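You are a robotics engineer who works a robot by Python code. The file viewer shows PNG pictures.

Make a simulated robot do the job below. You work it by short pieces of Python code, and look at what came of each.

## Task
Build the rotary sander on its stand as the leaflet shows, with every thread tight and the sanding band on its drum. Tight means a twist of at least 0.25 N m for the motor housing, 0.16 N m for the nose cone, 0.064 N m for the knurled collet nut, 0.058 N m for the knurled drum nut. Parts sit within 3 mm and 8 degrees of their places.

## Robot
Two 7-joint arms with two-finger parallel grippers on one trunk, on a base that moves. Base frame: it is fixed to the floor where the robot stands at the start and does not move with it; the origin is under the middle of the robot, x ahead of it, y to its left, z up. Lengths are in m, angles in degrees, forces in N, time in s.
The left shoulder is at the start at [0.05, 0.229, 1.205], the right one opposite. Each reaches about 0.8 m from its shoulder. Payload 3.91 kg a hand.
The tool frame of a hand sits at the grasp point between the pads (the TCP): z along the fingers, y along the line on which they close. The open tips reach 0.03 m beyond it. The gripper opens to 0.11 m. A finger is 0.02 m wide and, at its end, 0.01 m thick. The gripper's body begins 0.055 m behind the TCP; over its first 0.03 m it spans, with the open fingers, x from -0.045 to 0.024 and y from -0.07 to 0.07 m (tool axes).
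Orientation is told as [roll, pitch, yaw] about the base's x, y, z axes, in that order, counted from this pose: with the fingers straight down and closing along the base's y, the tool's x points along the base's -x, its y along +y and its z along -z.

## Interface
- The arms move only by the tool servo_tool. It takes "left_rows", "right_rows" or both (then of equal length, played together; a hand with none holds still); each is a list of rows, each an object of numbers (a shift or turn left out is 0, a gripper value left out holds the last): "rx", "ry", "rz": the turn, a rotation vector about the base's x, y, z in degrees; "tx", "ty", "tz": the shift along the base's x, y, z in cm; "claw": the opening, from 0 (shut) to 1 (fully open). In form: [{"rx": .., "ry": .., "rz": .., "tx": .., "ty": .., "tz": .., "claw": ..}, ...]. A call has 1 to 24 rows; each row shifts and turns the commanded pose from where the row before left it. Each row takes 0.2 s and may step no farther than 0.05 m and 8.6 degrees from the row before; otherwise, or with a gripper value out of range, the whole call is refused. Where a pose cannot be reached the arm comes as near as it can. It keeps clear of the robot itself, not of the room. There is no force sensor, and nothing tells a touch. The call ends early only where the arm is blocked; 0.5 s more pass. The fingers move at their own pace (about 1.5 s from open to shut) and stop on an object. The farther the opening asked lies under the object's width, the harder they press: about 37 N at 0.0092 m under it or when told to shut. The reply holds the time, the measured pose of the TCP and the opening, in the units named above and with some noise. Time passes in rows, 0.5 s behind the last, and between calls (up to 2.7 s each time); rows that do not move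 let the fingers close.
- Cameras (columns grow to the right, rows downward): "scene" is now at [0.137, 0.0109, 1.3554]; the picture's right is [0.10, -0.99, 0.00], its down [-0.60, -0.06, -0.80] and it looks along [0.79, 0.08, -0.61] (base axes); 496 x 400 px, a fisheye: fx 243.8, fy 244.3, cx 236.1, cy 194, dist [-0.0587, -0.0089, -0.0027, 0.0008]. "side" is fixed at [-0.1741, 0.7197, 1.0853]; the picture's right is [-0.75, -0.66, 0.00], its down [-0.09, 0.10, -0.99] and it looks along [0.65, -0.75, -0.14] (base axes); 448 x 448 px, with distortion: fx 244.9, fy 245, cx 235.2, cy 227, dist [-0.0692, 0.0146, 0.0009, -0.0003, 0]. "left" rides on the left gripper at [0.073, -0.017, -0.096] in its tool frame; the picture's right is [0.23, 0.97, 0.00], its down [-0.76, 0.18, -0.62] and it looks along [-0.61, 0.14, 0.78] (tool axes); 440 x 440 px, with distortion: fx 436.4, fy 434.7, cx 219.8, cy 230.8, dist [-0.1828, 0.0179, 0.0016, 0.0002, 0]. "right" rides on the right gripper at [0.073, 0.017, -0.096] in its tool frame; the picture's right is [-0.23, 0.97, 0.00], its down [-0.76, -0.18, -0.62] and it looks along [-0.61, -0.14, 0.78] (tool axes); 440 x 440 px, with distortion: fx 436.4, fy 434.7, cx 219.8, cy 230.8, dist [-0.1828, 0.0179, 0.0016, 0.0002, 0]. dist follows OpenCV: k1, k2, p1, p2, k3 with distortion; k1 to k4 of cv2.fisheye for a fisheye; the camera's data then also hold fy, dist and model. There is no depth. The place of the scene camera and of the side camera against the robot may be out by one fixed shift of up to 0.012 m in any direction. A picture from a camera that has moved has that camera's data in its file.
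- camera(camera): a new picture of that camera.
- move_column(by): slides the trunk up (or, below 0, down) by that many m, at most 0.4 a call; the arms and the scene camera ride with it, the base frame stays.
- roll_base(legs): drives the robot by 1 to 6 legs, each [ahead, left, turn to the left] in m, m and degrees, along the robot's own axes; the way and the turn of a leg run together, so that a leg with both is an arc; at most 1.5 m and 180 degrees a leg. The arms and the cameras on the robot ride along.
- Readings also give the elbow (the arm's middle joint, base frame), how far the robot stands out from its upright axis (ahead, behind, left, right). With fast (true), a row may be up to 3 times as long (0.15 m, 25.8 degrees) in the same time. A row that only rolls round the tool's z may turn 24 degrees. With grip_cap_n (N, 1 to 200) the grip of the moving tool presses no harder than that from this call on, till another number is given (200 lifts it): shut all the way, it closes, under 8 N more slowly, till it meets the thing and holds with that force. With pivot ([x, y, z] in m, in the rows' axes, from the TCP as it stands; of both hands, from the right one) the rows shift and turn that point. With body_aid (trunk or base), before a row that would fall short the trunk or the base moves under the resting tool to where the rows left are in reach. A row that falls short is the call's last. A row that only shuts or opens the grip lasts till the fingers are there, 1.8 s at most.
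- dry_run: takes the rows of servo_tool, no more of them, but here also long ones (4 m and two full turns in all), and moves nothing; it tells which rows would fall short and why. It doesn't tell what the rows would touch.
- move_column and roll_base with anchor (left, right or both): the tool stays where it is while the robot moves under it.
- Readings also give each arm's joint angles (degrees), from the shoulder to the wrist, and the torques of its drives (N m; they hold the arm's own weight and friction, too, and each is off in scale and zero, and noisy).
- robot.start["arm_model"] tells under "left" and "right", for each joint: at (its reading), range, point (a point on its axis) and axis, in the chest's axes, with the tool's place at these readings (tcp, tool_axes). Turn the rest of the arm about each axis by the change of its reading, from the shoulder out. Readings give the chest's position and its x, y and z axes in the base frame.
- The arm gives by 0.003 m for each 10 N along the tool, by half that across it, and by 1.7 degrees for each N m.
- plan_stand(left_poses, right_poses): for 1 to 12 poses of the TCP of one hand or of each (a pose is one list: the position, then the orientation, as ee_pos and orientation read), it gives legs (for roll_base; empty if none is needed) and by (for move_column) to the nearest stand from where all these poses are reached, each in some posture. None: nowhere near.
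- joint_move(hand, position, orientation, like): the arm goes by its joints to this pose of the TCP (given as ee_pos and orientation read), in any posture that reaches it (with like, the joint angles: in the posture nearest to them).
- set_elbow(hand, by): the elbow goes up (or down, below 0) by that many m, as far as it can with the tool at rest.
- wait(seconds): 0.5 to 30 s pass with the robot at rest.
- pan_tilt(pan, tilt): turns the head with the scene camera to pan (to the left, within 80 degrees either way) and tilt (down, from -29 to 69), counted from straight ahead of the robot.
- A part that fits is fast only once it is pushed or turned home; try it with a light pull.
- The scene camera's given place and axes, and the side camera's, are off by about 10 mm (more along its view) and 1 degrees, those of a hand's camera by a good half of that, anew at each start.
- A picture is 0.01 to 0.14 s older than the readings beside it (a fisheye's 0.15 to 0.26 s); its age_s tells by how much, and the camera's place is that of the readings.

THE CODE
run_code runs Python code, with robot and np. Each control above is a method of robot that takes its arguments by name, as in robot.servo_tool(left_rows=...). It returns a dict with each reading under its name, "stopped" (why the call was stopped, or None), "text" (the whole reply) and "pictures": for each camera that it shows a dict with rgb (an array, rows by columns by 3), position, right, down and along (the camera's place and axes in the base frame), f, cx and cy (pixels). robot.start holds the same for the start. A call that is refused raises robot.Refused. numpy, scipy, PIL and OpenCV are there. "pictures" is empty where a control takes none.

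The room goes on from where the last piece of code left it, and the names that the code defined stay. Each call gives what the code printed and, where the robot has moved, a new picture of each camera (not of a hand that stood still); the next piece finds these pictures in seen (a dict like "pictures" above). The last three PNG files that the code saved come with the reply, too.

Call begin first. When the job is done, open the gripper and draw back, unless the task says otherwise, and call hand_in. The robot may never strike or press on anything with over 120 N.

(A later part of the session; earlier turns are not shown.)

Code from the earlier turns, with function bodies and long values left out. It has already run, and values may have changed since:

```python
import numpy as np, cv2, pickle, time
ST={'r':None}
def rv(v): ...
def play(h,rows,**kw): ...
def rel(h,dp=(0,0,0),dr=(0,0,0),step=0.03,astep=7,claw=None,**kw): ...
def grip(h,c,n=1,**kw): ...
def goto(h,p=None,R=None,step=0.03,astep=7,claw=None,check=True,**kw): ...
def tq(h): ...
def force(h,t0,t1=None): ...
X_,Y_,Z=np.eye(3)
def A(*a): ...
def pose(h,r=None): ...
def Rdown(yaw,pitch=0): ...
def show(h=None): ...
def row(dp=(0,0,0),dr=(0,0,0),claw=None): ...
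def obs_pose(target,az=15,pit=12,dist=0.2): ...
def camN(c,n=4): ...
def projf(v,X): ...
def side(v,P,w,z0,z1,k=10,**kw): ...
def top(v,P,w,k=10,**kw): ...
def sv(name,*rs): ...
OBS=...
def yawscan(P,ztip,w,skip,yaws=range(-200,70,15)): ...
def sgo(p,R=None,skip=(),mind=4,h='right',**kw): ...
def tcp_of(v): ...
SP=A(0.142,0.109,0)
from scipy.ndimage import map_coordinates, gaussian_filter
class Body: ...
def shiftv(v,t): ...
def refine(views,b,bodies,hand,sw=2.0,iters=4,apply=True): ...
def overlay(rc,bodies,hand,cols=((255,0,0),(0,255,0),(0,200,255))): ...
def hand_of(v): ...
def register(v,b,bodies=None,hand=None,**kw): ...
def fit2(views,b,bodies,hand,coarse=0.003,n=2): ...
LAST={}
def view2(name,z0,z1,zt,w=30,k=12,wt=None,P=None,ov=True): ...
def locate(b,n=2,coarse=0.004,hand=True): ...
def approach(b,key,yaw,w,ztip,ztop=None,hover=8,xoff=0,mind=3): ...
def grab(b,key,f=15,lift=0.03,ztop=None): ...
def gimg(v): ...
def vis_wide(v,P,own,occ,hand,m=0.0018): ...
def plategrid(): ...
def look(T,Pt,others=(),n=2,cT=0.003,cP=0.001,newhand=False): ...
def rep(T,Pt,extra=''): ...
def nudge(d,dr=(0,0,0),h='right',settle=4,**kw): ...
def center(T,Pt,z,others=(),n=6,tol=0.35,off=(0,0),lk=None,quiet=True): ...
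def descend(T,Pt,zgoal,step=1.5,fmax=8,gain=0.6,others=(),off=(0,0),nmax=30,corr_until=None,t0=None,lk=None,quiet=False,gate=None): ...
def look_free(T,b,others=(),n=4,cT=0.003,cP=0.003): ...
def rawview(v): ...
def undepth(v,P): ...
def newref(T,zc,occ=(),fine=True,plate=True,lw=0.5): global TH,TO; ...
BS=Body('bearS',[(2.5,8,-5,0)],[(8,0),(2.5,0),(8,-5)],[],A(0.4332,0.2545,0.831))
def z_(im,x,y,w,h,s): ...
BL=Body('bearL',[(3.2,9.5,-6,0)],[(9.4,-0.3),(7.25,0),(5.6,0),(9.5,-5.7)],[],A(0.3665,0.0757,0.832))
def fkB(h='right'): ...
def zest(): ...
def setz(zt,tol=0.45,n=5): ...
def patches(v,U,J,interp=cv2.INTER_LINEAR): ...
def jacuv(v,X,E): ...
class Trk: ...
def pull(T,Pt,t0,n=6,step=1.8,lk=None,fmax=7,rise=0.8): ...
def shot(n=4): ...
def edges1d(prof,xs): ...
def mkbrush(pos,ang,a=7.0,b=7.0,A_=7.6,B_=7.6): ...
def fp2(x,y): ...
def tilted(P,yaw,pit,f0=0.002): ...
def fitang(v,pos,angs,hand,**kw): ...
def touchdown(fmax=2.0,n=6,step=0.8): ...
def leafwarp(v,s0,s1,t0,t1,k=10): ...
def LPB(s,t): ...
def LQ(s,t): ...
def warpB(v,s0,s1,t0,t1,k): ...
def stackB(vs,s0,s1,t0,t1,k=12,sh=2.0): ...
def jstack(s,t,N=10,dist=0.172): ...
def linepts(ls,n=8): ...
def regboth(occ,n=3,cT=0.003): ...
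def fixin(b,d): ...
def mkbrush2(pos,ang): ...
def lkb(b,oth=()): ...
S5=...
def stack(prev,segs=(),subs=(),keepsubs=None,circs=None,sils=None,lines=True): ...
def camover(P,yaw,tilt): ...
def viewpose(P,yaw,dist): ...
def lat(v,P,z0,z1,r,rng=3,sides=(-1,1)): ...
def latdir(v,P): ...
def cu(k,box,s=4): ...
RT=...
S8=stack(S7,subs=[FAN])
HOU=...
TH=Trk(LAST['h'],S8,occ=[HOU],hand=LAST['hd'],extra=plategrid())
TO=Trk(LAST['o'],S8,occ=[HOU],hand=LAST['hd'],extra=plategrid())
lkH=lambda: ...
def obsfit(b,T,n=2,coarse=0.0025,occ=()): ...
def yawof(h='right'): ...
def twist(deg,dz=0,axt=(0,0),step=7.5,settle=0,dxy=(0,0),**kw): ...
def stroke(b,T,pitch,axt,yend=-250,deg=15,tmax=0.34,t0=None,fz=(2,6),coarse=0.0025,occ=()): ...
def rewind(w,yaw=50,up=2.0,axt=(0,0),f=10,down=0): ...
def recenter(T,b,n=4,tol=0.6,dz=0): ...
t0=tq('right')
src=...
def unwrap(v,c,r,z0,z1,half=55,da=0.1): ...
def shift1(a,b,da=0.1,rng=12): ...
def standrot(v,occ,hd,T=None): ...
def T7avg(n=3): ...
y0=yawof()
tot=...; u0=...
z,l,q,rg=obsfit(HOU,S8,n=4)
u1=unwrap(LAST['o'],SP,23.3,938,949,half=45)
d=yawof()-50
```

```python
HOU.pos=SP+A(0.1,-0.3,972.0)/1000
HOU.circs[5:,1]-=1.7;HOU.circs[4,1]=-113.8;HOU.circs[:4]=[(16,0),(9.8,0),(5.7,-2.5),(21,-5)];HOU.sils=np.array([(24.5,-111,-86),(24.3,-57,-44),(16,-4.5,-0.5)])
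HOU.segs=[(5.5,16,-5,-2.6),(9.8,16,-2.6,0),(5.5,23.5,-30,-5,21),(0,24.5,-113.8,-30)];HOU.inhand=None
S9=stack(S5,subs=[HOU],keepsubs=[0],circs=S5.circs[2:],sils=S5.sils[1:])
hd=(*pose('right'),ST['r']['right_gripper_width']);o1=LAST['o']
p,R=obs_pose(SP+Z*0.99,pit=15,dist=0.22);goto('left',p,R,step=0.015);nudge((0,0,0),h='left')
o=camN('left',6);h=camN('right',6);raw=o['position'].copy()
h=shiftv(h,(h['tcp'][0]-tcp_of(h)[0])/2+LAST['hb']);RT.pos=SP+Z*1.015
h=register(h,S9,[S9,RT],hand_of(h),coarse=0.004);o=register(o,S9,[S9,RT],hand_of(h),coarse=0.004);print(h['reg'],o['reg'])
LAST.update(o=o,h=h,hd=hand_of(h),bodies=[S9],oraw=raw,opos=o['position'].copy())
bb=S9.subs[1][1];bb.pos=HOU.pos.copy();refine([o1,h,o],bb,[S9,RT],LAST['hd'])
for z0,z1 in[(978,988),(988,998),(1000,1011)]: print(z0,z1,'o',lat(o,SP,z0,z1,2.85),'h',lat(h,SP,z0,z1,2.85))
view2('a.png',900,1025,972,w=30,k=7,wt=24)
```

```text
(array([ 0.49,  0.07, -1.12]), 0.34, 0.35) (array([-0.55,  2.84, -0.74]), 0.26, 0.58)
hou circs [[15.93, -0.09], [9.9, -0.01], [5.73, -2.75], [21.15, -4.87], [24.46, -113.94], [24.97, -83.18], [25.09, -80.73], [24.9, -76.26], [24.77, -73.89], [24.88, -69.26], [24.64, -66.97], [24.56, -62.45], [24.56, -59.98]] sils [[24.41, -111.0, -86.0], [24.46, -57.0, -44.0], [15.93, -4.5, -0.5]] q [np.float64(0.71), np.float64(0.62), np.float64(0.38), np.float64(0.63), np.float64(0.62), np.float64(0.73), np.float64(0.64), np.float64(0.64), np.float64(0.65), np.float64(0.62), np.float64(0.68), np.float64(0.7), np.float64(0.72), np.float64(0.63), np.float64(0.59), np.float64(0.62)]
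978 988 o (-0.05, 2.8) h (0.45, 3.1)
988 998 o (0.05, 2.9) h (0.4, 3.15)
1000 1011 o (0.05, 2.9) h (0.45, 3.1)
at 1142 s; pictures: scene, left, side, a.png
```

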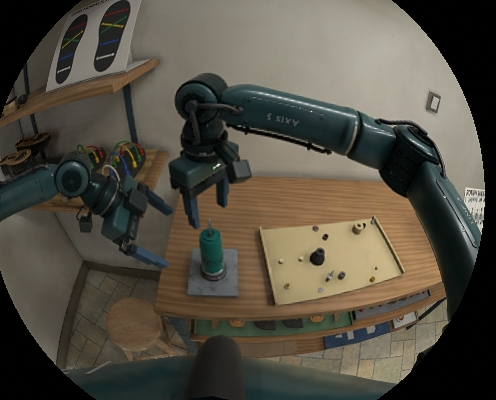

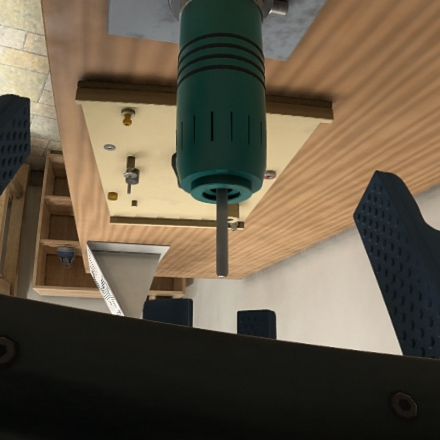

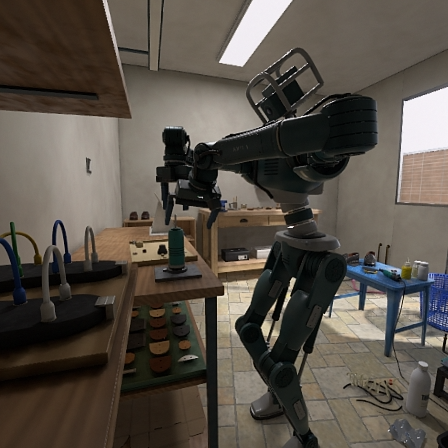

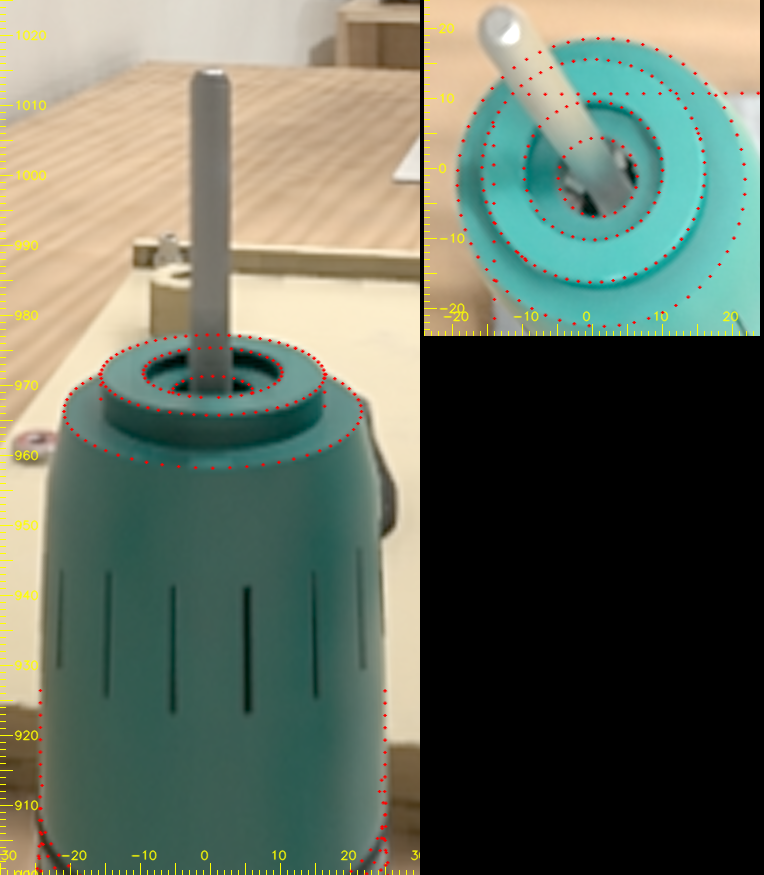

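```python
def slots():
    a=np.radians(np.arange(0,360,6));return np.array([[SP[0]+0.0233*np.cos(t),SP[1]+0.0233*np.sin(t),z] for t in a for z in(0.934,0.9425,0.951)])
def newref2(T,occ=(),plate=True,zc=970):
    global TH,TO
    h=undepth(LAST['h'],SP+Z*zc/1000);o=LAST['o'];hd=hand_of(h)
    TH=Trk(h,T,occ=occ,hand=hd,extra=plategrid() if plate else None,lw=0.3);TO=Trk(o,T,occ=occ,hand=hd,extra=slots()+0.0,lw=0.7)
    LAST.update(h=h,hd=hd,bodies=[T]+list(occ),opos=o['position'].copy(),hb=h['position']-rawview(h)['position']);print(len(TH.P),len(TO.P),LAST['hb'])
RT=Body('rt',[(0,3.25,-45,0)],[(2.6,-0.6)],[(2.85,-38,-2)],pos=SP+A(0.45,0.05,1015)/1000)
S9.segs=[g if not(abs(g[1]-24.1)<0.01) else (0,23.0,)+g[2:] for g in S9.segs]
S10=stack(S9,subs=[RT]);newref2(S10)
print(BS.__dict__,BL.__dict__)
BS=Body('bs',[(3.2,9.5,-6,0)],BL.circs.copy(),BL.sils.copy(),pos=(0.433,0.2555,0.8347))
OBS['bearS']=[(0.433,0.2555,0.0095,0.835)]
yawscan(BS.pos,0.8319,0.03,['bearS'])
goto('right',A(0.27,0.16,1.05),Rdown(20),step=0.03)
sgo(A(0.433,0.25,0.90),Rdown(10),step=0.03,claw=30/110)
h=locate(BS,n=3,coarse=0.006);print(BS.pos,BS.q);sv('a.png',overlay(top(h,BS.pos,20,12),[BS],hand_of(h)))
```

```text
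1225 1091 [ 0.001  -0.0016 -0.0008]
{'name': 'bearS', 'segs': [(2.5, 8, -5, 0)], 'circs': array([[ 8. ,  0. ],
       [ 2.5,  0. ],
       [ 8. , -5. ]]), 'sils': array([], shape=(0, 3), dtype=float64), 'pos': array([0.4332, 0.2545, 0.831 ])} {'name': 'bearL', 'segs': [(3.2, 9.5, -6, 0)], 'circs': array([[ 9.4 , -0.3 ],
       [ 7.25,  0.  ],
       [ 5.6 ,  0.  ],
       [ 9.5 , -5.7 ]]), 'sils': array([], shape=(0, 3), dtype=float64), 'pos': array([0.1421, 0.109 , 0.8711]), 'q': [0.59, 0.58], 'inhand': array([-0.0025, -0.0139,  0.1327]), 'res': 0.04, 'slip': array([0., 0., 0.])}
[(-200, 12.4, 'band'), (-185, 18.6, 'band'), (-170, 23.9, 'band'), (-155, 28.2, 'band'), (-140, 26.0, 'band'), (-125, 21.7, 'band'), (-110, 15.4, 'band'), (-95, 10.3, 'band'), (-80, 9.2, 'band'), (-65, 11.1, 'band'), (-50, 10.4, 'band'), (-35, 9.1, 'band'), (-20, 12.4, 'band'), (-5, 18.6, 'band'), (10, 23.9, 'band'), (25, 28.2, 'band'), (40, 26.0, 'band'), (55, 21.7, 'band')]
[0.4329 0.2532 0.8347] 0.5
at 1146 s; pictures: scene, right, side, a.png
```

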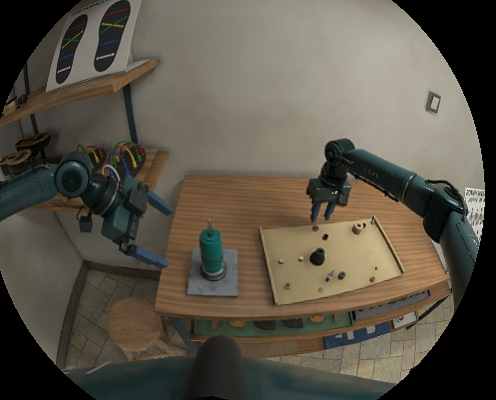

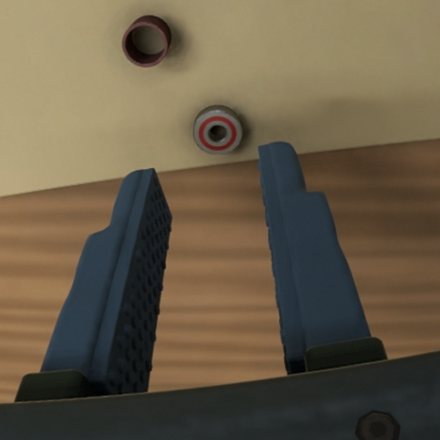

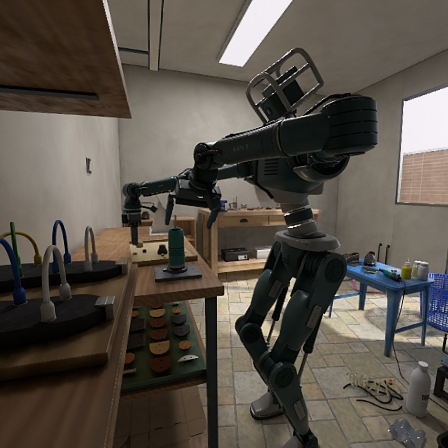

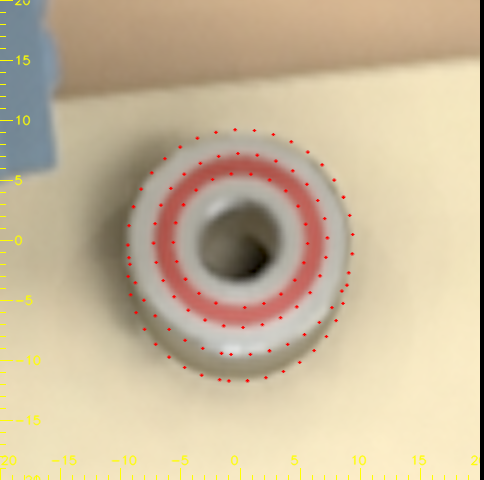

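```python
h=approach(BS,'bearS',10,28,831.2,hover=8);print(zest())
if zest()>862.0: nudge(-Z*(zest()-861.2)/1000);print(zest())
grab(BS,'bearS',f=12,lift=0.04)
```

```text
hover [  0.9   4.2 -37.4] 0.52
low [-0.1 -0.7 -2.7] 0.41
low [ 0.3 -0.7 -0.1] 0.45
861.2071554923651
width 0.0182
in tool [-0.24 -0.07 26.63] 0.63
width 0.0182
at 1152 s; pictures: scene, right, side, pk.png
```

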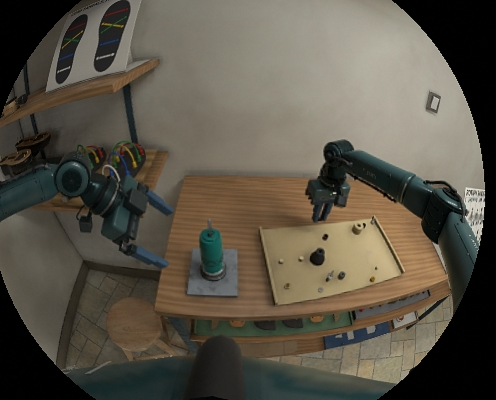

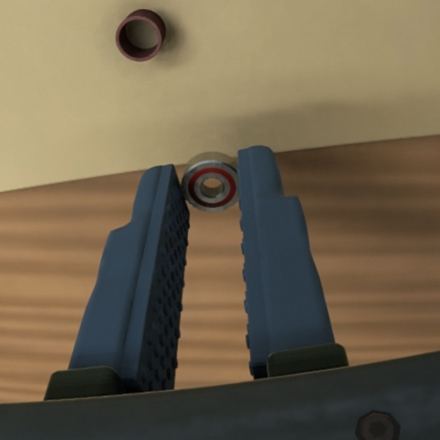

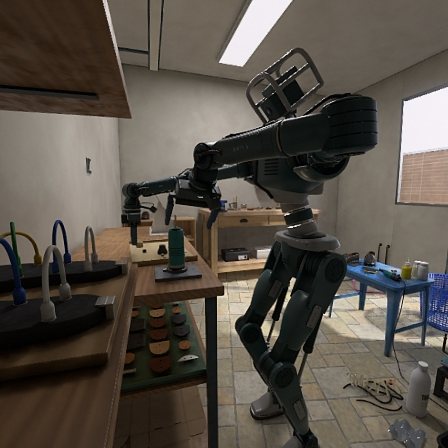

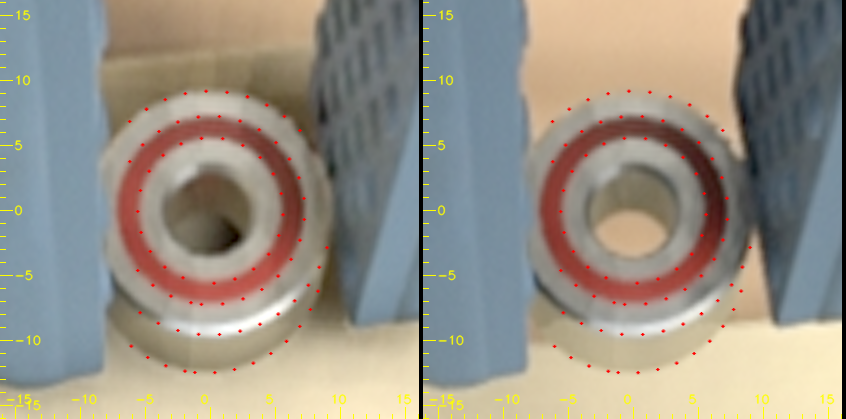

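```python
goto('right',A(0.33,0.19,1.065),Rdown(25),step=0.03)
goto('right',A(SP[0],SP[1],1.066),Rdown(50),step=0.025)
nudge(-Z*0.008)
BS.sils=np.array([(9.5,-5.6,-0.5)])
look(S10,BS,n=4,cT=0.004,cP=0.002);rep(S10,BS)
view2('a.png',1005,1040,BS.pos[2]*1000,w=20,k=16,wt=14)
```

```text
d=(+0.73,-2.80) z=1027.99 res=0.11 q=[0.51, 0.44] reg=0.88,0.99 sl=(-0.2,0.3,-0.4)
at 1157 s; pictures: scene, right, side, a.png
```

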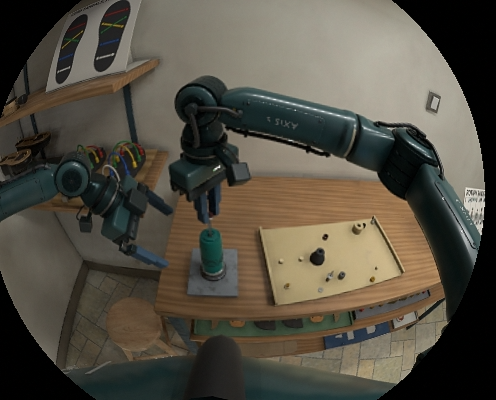

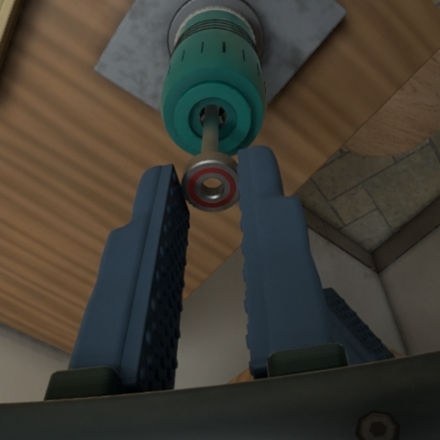

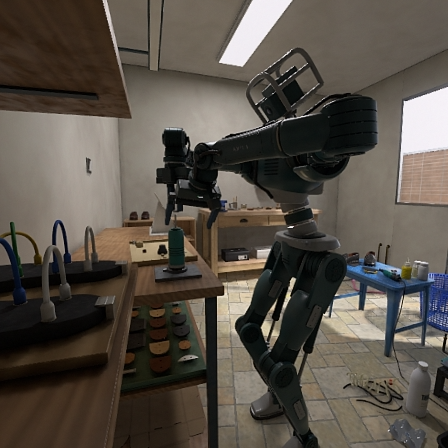

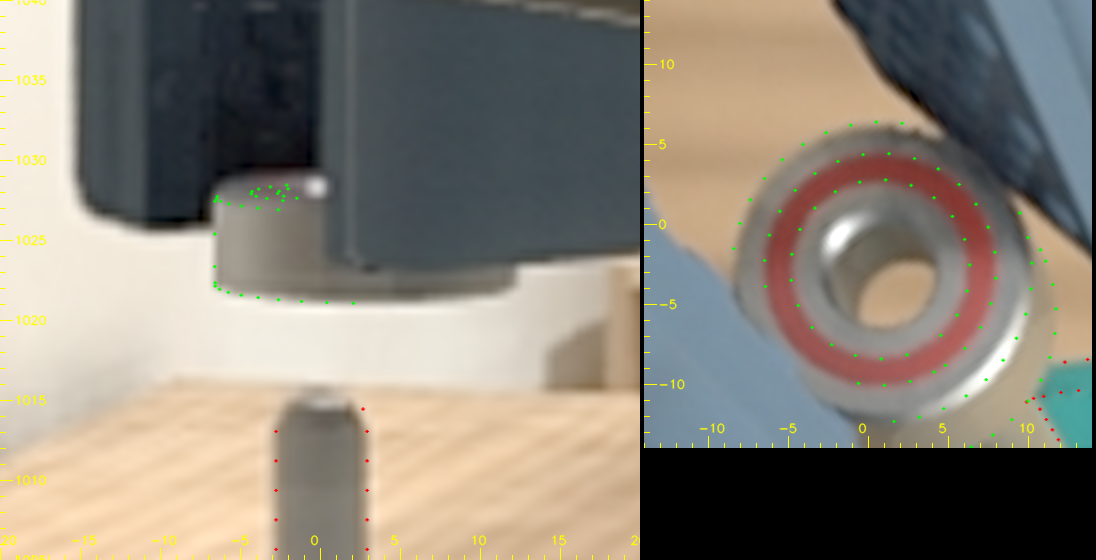

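```python
look(S10,BS,n=4,cT=0.002,cP=0.001,newhand=True)
center(S10,BS,1024.5,off=(0.45,0.05),tol=0.5)
descend(S10,BS,1010,step=1.6,fmax=4,off=(0.45,0.05),gate=(1019,1025,0.7),nmax=24)
view2('a.png',990,1030,BS.pos[2]*1000,w=20,k=16,wt=14)
```

```text
d=(-0.27,-0.50) z=1024.55 res=0.37 q=[0.47, 0.39] reg=0.89,0.99 sl=(0.3,-0.3,1.1) centred in 5
d=(+0.97,+0.85) z=1025.15 res=0.21 q=[0.46, 0.36] reg=0.87,0.99 sl=(0.2,-0.2,0.7) F=[-0. -0. -0.] lag=0.6
d=(+0.87,+0.75) z=1023.81 res=0.18 q=[0.45, 0.43] reg=0.87,0.99 sl=(0.4,-0.6,1.3) F=[-0. -0. -0.] lag=0.8
d=(-0.07,-0.28) z=1023.74 res=0.21 q=[0.49, 0.43] reg=0.9,0.99 sl=(0.2,-0.3,0.7) F=[ 0.9 -0.4 -0.2] lag=0.7
d=(+0.95,-0.23) z=1022.68 res=0.1 q=[0.45, 0.45] reg=0.87,0.99 sl=(0.4,-0.6,1.2) F=[ 0.2 -0.  -0.1] lag=1.1
d=(+0.38,+0.34) z=1019.98 res=0.15 q=[0.51, 0.39] reg=0.86,0.99 sl=(0.2,-0.4,0.7) F=[-0.8  0.3  0.1] lag=0.0
d=(+0.47,-0.68) z=1018.97 res=0.13 q=[0.5, 0.39] reg=0.86,0.99 sl=(0.1,-0.2,0.3) F=[ 0.2 -0.2 -0.1] lag=0.6
d=(+0.47,-0.60) z=1016.87 res=0.06 q=[0.51, 0.41] reg=0.88,0.99 sl=(0.2,-0.3,0.4) F=[-0.2  0.4 -0.1] lag=0.0
d=(+0.66,+0.65) z=1015.72 res=0.1 q=[0.52, 0.38] reg=0.83,0.99 sl=(0.1,-0.2,0.3) F=[-0.1  0.3  0.3] lag=0.5
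d=(+0.87,-0.31) z=1013.71 res=0.01 q=[0.51, 0.46] reg=0.83,0.99 sl=(-0.0,-0.0,-0.2) F=[-0.1  0.1 -0.5] lag=0.0
d=(-0.51,-0.46) z=1011.72 res=0.09 q=[0.47, 0.42] reg=0.84,0.98 sl=(0.0,0.1,-0.1) F=[-0.1  0.2  0. ] lag=0.0
d=(-0.28,+0.23) z=1010.27 res=0.04 q=[0.52, 0.46] reg=0.84,0.98 sl=(0.3,-0.5,0.7) F=[-0.3  0.   0.4] lag=0.1
goal
at 1176 s; pictures: scene, right, side, a.png
```

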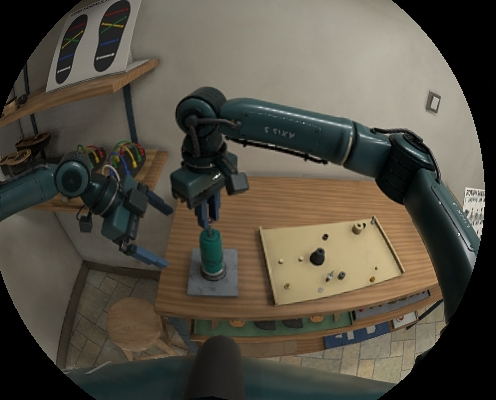

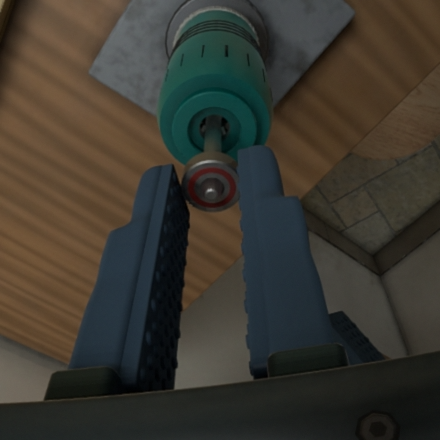

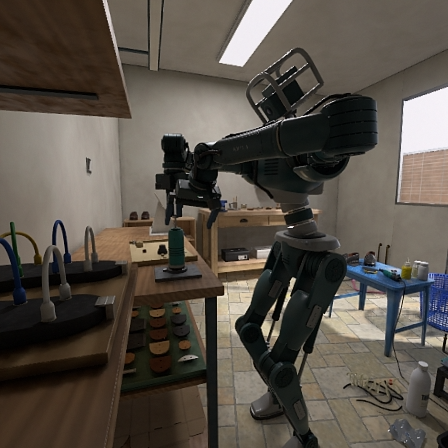

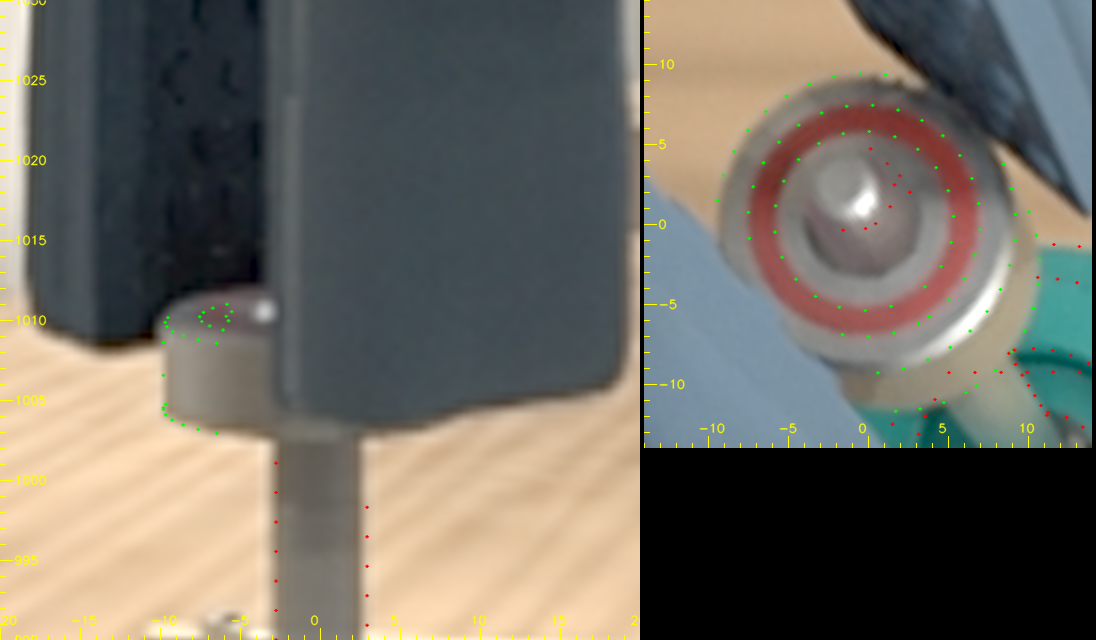

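```python
t0=LAST['t0'];RT2=Body('rt',[(0,2.85,-45,0)],[],[],pos=RT.pos)
descend(S10,BS,982,step=5,fmax=4,off=(0.2,-0.2),t0=t0,nmax=12)
if BS.pos[2]<0.984: descend(S10,BS,972,step=1.0,fmax=5,off=(0.1,-0.3),gate=(977,982,0.6),t0=t0,nmax=24)
view2('a.png',955,995,BS.pos[2]*1000,w=22,k=16,wt=16)
```

```text
d=(+0.88,+0.54) z=1005.04 res=0.01 q=[0.48, 0.45] reg=0.78,0.98 sl=(-0.0,0.1,-0.4) F=[ 0.   0.1 -0.2] lag=0.0
d=(+0.80,+0.48) z=999.89 res=0.01 q=[0.48, 0.41] reg=0.74,0.98 sl=(-0.0,0.1,-0.4) F=[-0.   0.3  0.1] lag=0.0
d=(+0.70,-0.49) z=994.66 res=0.1 q=[0.48, 0.45] reg=0.71,0.97 sl=(0.0,-0.1,-0.3) F=[ 1.   0.3 -0.2] lag=0.0
d=(-0.68,-1.60) z=990.29 res=0.31 q=[0.45, 0.31] reg=0.66,0.96 sl=(0.2,0.0,0.5) F=[-0.   0.6  0.2] lag=0.6
d=(-0.42,-0.46) z=984.41 res=0.04 q=[0.48, 0.43] reg=0.63,0.95 sl=(-0.1,0.2,-0.5) F=[ 0.7  0.7 -0.1] lag=0.0
d=(+0.46,-0.38) z=982.23 res=0.09 q=[0.42, 0.49] reg=0.6,0.94 sl=(-0.3,0.4,-1.0) F=[ 0.2  0.6 -0.1] lag=0.2
goal
d=(+0.55,+0.31) z=980.99 res=0.03 q=[0.44, 0.46] reg=0.62,0.94 sl=(-0.1,0.2,-0.4) F=[-0.5  0.5 -0.3] lag=0.0
d=(-0.39,+0.33) z=981.06 res=0.07 q=[0.44, 0.46] reg=0.62,0.93 sl=(-0.3,0.4,-1.0) F=[ 1.1  0.5 -0.2] lag=0.1
d=(-0.29,+0.29) z=981.04 res=0.09 q=[0.38, 0.48] reg=0.62,0.93 sl=(-0.2,0.4,-1.0) F=[-0.3  1.4  0.1] lag=0.0
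d=(+0.01,-1.25) z=981.05 res=0.1 q=[0.43, 0.49] reg=0.58,0.94 sl=(-0.3,0.3,-0.9) F=[1.2 0.6 0. ] lag=0.1
d=(+0.21,-0.19) z=981.01 res=0.13 q=[0.45, 0.5] reg=0.62,0.94 sl=(-0.3,0.3,-1.0) F=[ 0.2  1.  -0. ] lag=0.0
d=(+0.95,-0.22) z=980.05 res=0.16 q=[0.47, 0.51] reg=0.59,0.93 sl=(-0.4,0.5,-1.3) F=[ 0.4  1.1 -0.3] lag=0.0
d=(+0.03,-0.22) z=979.98 res=0.08 q=[0.46, 0.56] reg=0.6,0.94 sl=(-0.2,0.3,-0.8) F=[0.  1.7 0.1] lag=0.0
d=(+0.05,-0.23) z=978.91 res=0.08 q=[0.47, 0.55] reg=0.59,0.94 sl=(-0.3,0.4,-1.0) F=[0.2 0.7 0.1] lag=0.0
d=(+1.01,-0.24) z=978.21 res=0.25 q=[0.43, 0.51] reg=0.58,0.94 sl=(-0.3,0.3,-1.1) F=[-0.   1.1  0.3] lag=0.3
d=(-0.18,-0.33) z=978.12 res=0.14 q=[0.54, 0.49] reg=0.59,0.94 sl=(-0.1,0.1,-0.2) F=[0.2 0.9 0.2] lag=0.2
d=(-0.17,-0.32) z=978.11 res=0.13 q=[0.52, 0.49] reg=0.58,0.94 sl=(-0.1,0.0,-0.2) F=[0.6 1.  0.2] lag=1.2
d=(-0.22,+0.22) z=977.75 res=0.07 q=[0.52, 0.53] reg=0.6,0.93 sl=(-0.1,0.1,-0.2) F=[ 1.  -0.8  1.5] lag=1.7
d=(+0.09,-0.67) z=977.52 res=0.06 q=[0.51, 0.43] reg=0.57,0.94 sl=(-0.0,0.1,0.1) F=[-0.1  1.9 -0.2] lag=1.3
d=(+0.01,-0.22) z=975.50 res=0.16 q=[0.54, 0.51] reg=0.56,0.94 sl=(-0.4,0.4,-1.0) F=[1.3 0.8 0.4] lag=0.1
d=(-0.41,-0.23) z=975.45 res=0.18 q=[0.53, 0.51] reg=0.57,0.93 sl=(-0.3,0.3,-1.0) F=[0.1 1.4 2.6] lag=1.1
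d=(-0.39,-0.28) z=975.48 res=0.21 q=[0.52, 0.54] reg=0.56,0.92 sl=(-0.3,0.3,-0.9) F=[1.5 0.7 5.9] lag=2.0
contact
at 1201 s; pictures: scene, right, side, a.png
```

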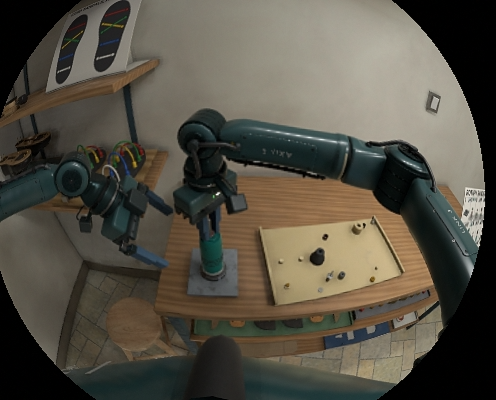

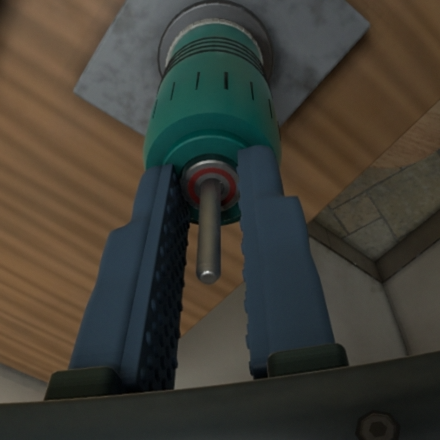

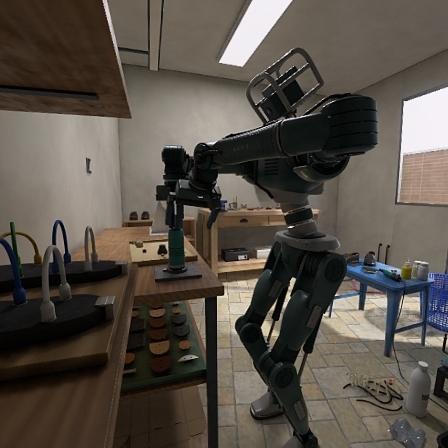

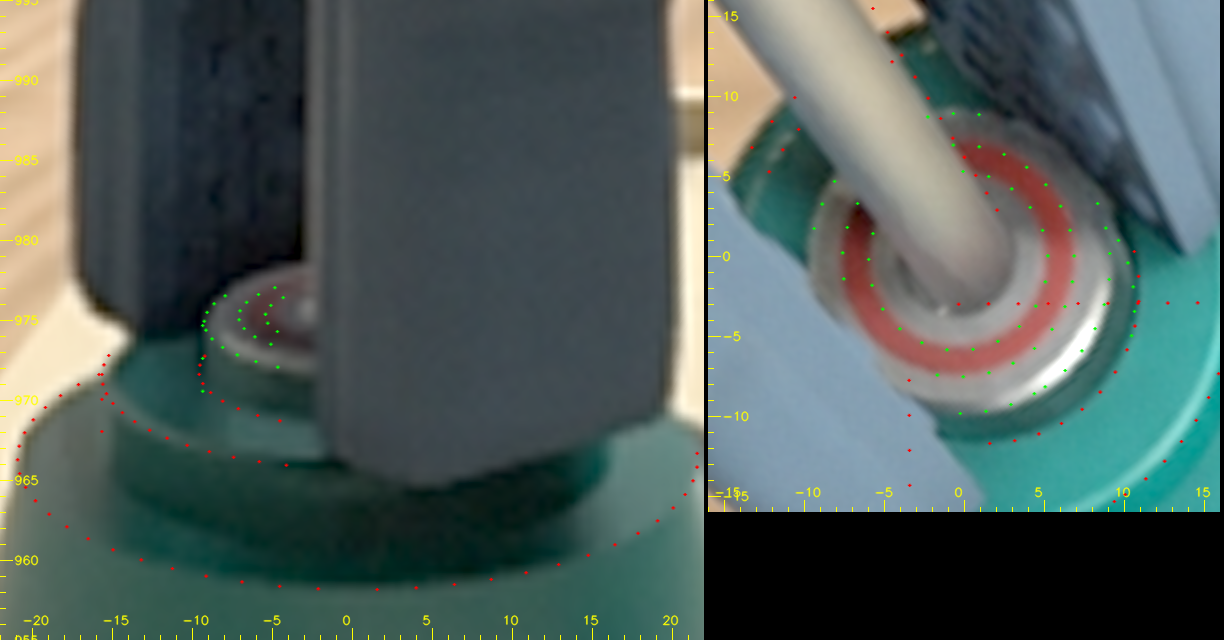

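```python
nudge(Z*0.002);print(force('right',t0)[:3])
grip('right',34/110)
rel('right',Z*0.01,step=0.005);rel('right',Z*0.05,step=0.015);grip('right',56/110);nudge((0,0,0))
BS.inhand=None
look_free(S10,BS)
o,h=LAST['o'],LAST['h']
for z0,z1 in[(982,990),(990,1000),(1000,1011)]: print(z0,z1,'o',lat(o,SP,z0,z1,2.85),'h',lat(h,SP,z0,z1,2.85))
view2('a.png',955,1020,BS.pos[2]*1000,w=22,k=12,wt=18);show('right')
```

```text
[ 1.5323 -1.6929 -2.5547]
d=(+0.08,-0.46) z=975.18 res=0.02 q=[0.58, 0.55] reg=0.82,0.96 sl=(0.0,0.0,0.0) 
982 990 o (0.1, 2.85) h (0.05, 3.0)
990 1000 o (0.2, 2.85) h (0.05, 3.1)
1000 1011 o (0.2, 2.85) h (0.05, 3.1)
right [ 142.4  108.9 1062.7] [ 0.  -0.1 49.7] w 0.0564 q [  91    7  -84   84  -89   96 -153] el [0.43 0.02 1.22]
at 1207 s; pictures: scene, right, side, a.png
```

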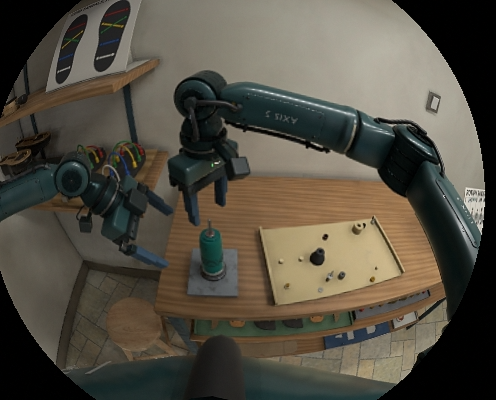

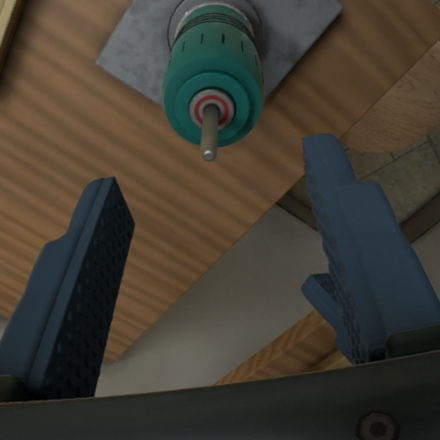

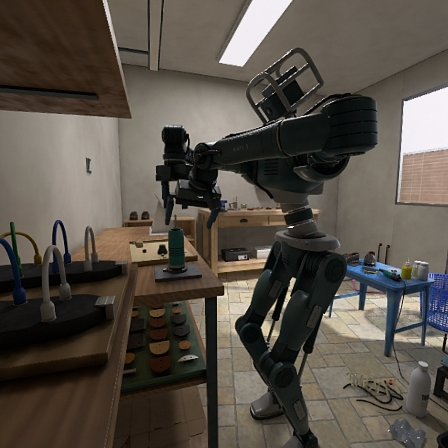

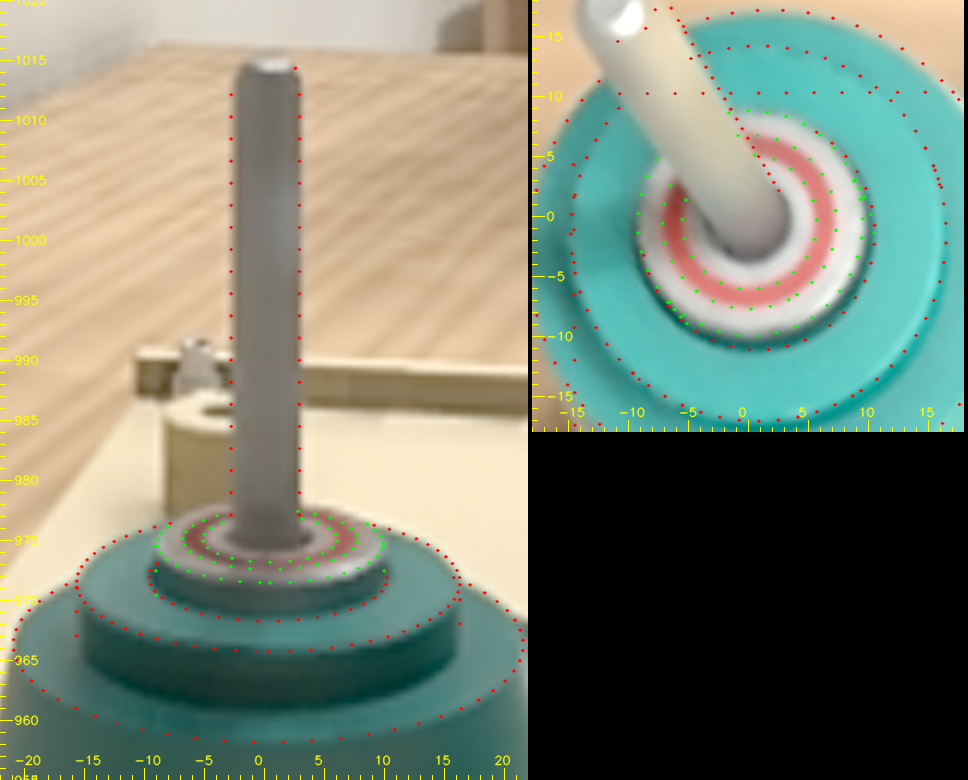

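```python
RT.pos=SP+A(0.15,-0.15,1015)/1000
S11=stack(S9,subs=[BS,RT]);newref2(S11)
goto('right',A(0.27,0.13,1.05),Rdown(20),step=0.03)
CP=A(0.412,0.1425,0.85);CV=[]
for yaw in(-70,15):
    p,R=viewpose(CP,yaw,0.19);print(p)
    sgo(p,R,step=0.03);nudge((0,0,0));CV.append(camN('right',4))
sv('a.png',*[side(v,CP,28,795,885,9) for v in CV]);oo=camN('left',8);sv('b.png',side(oo,CP,30,815,885,10))
```

```text
1313 1165 [ 0.0005 -0.0015 -0.0006]
[0.378  0.1361 0.9234]
[0.4155 0.1081 0.9234]
at 1216 s; pictures: scene, right, side, a.png, b.png
```

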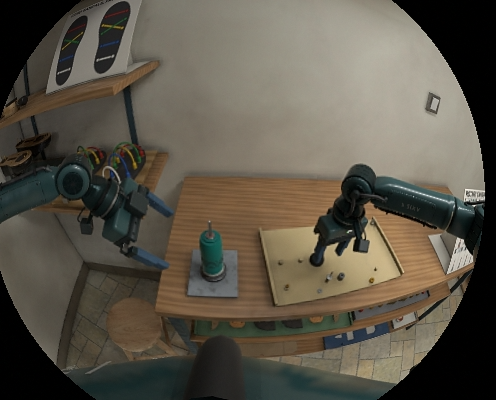

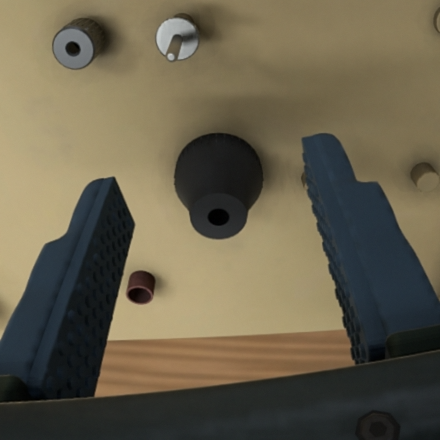

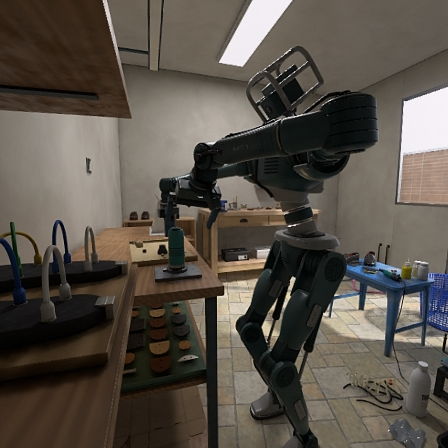

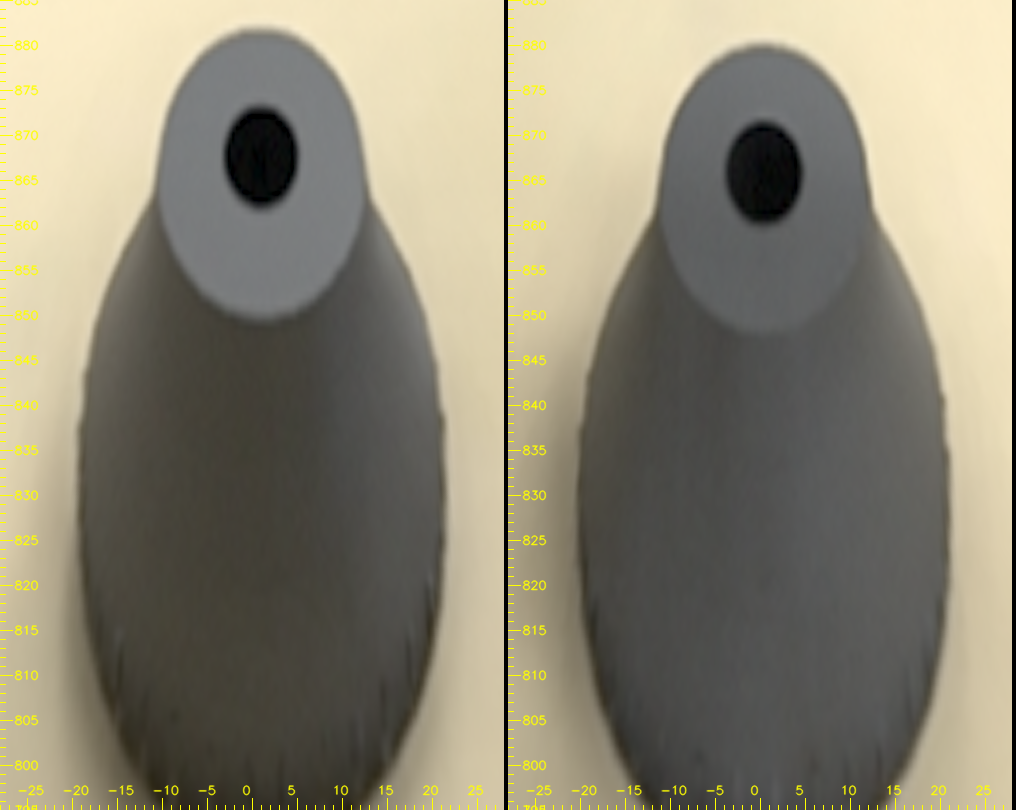

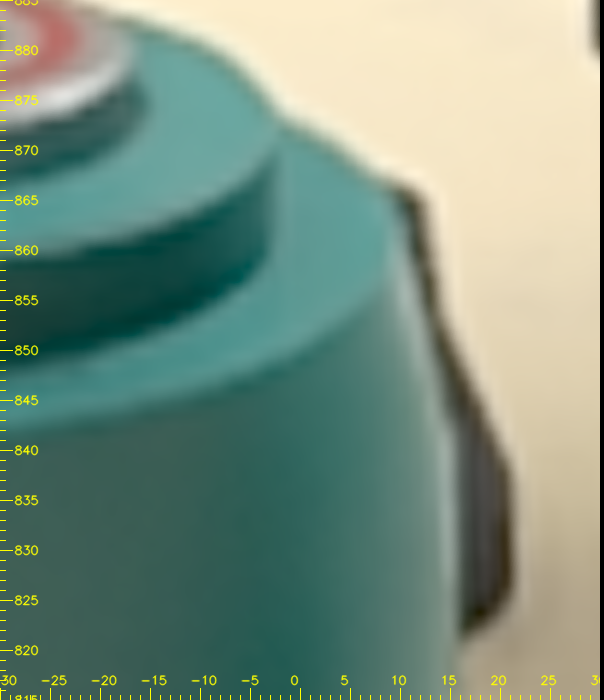

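```python
CON=Body('cone',[(4.2,13.3,-14,0,11.4),(4.2,20.4,-29.5,-14,13.3),(16,20.5,-38,-29.5)],[(11.4,0),(4.2,0),(20.5,-38)],[(20.5,-37.5,-30.5)],pos=(0.4128,0.1418,0.8667))
fit2(CV,CON,[CON],None,coarse=0.002);print(CON.pos,CON.res,CON.q)
CON.pos[2]=0.8667
OBS['cone']=[(CON.pos[0],CON.pos[1],0.021,0.867)]
yawscan(CON.pos,0.8303,0.052,['cone'])
```

```text
[0.4124 0.1416 0.8672] 0.0 [0.42, 0.45]
[(-200, 2.6, 'peg2'), (-185, 4.2, 'peg2'), (-170, 3.1, 'peg2'), (-155, 5.9, 'peg2'), (-140, 14.9, 'peg2'), (-125, 22.9, 'peg2'), (-110, 22.1, 'mandrel'), (-95, 14.3, 'mandrel'), (-80, 14.4, 'mandrel'), (-65, 13.5, 'mandrel'), (-50, 16.2, 'mandrel'), (-35, 8.6, 'peg2'), (-20, 2.6, 'peg2'), (-5, 4.2, 'peg2'), (10, 3.1, 'peg2'), (25, 5.9, 'peg2'), (40, 14.9, 'peg2'), (55, 22.9, 'peg2')]
at 1216 s; pictures: none, as the robot has not moved
```

```python
sgo(A(CON.pos[0],CON.pos[1],0.92),Rdown(-55),step=0.03)
h=approach(CON,'cone',-55,52,830.3,hover=8);print(zest())
sv('a.png',overlay(top(h,CON.pos,40,7),[CON],hand_of(h)))
grab(CON,'cone',f=15,lift=0.05)
```

```text
hover [ -0.2   2.2 -38.1] 0.53
low [ 0.2 -0.9 -4.6] 0.45
low [-0.6 -0.7 -0.4] 0.44
low [-1.  -0.7  0.8] 0.35
859.7902855597338
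width 0.0403
in tool [ 0.35  0.68 -7.26] 0.38
width 0.0403
at 1227 s; pictures: scene, right, side, a.png, pk.png
```

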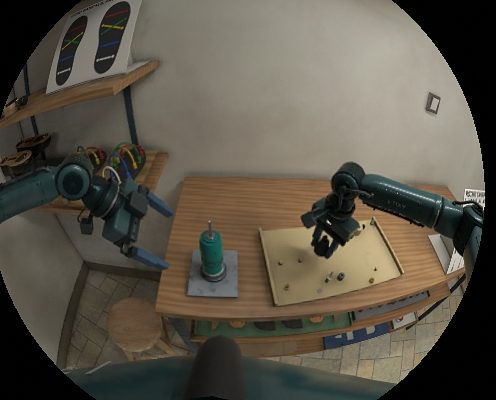

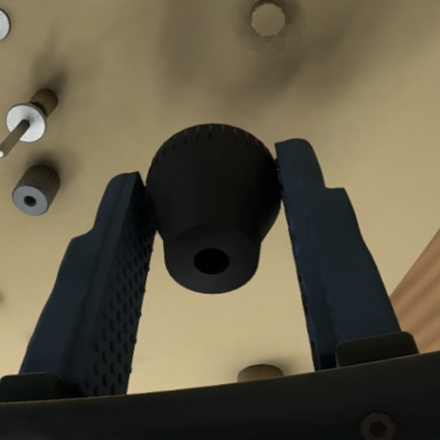

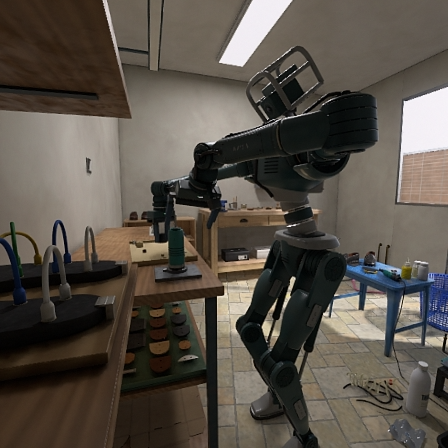

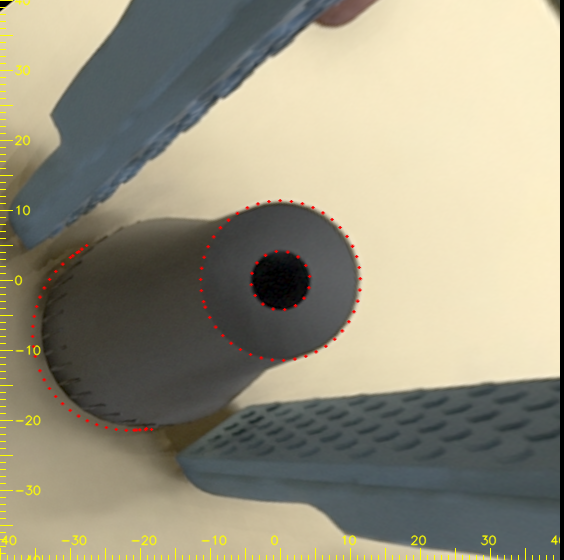

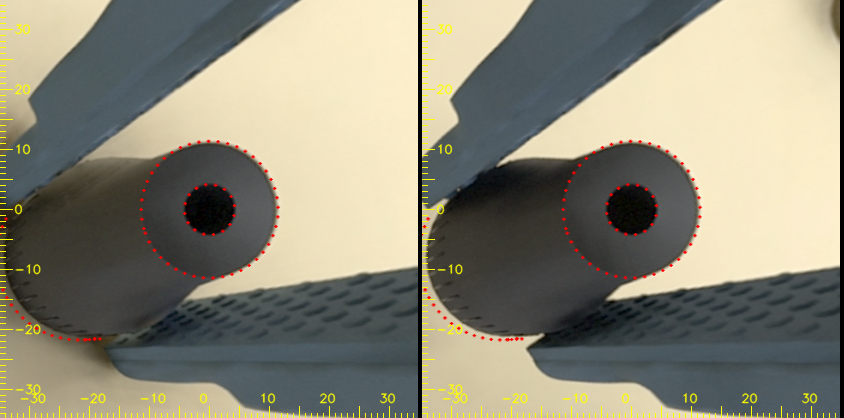

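```python
goto('right',A(0.33,0.13,1.068),Rdown(10),step=0.03)
goto('right',A(SP[0],SP[1],1.068),Rdown(50),step=0.025)
nudge(-Z*0.01)
o,h=regboth([CON],n=3,cT=0.004);print((CON.pos-SP)*1000)
nudge((SP-CON.pos)*[1,1,0]);nudge(-Z*0.02)
o,h=regboth([CON],n=4,cT=0.004);print((CON.pos-SP)*1000,h['reg'],o['reg'])
LAST['bodies']=[S11,CON]
view2('a.png',960,1045,CON.pos[2]*1000,w=28,k=10,wt=26)
```

```text
[   1.5619   -3.841  1066.8692]
[   1.1469    0.9871 1044.9172] (array([-1.6 ,  0.58, -0.49]), 1036, np.float64(0.73)) (array([-0.02, -0.  , -0.03]), 1132, np.float64(0.94))
at 1236 s; pictures: scene, right, side, a.png
```

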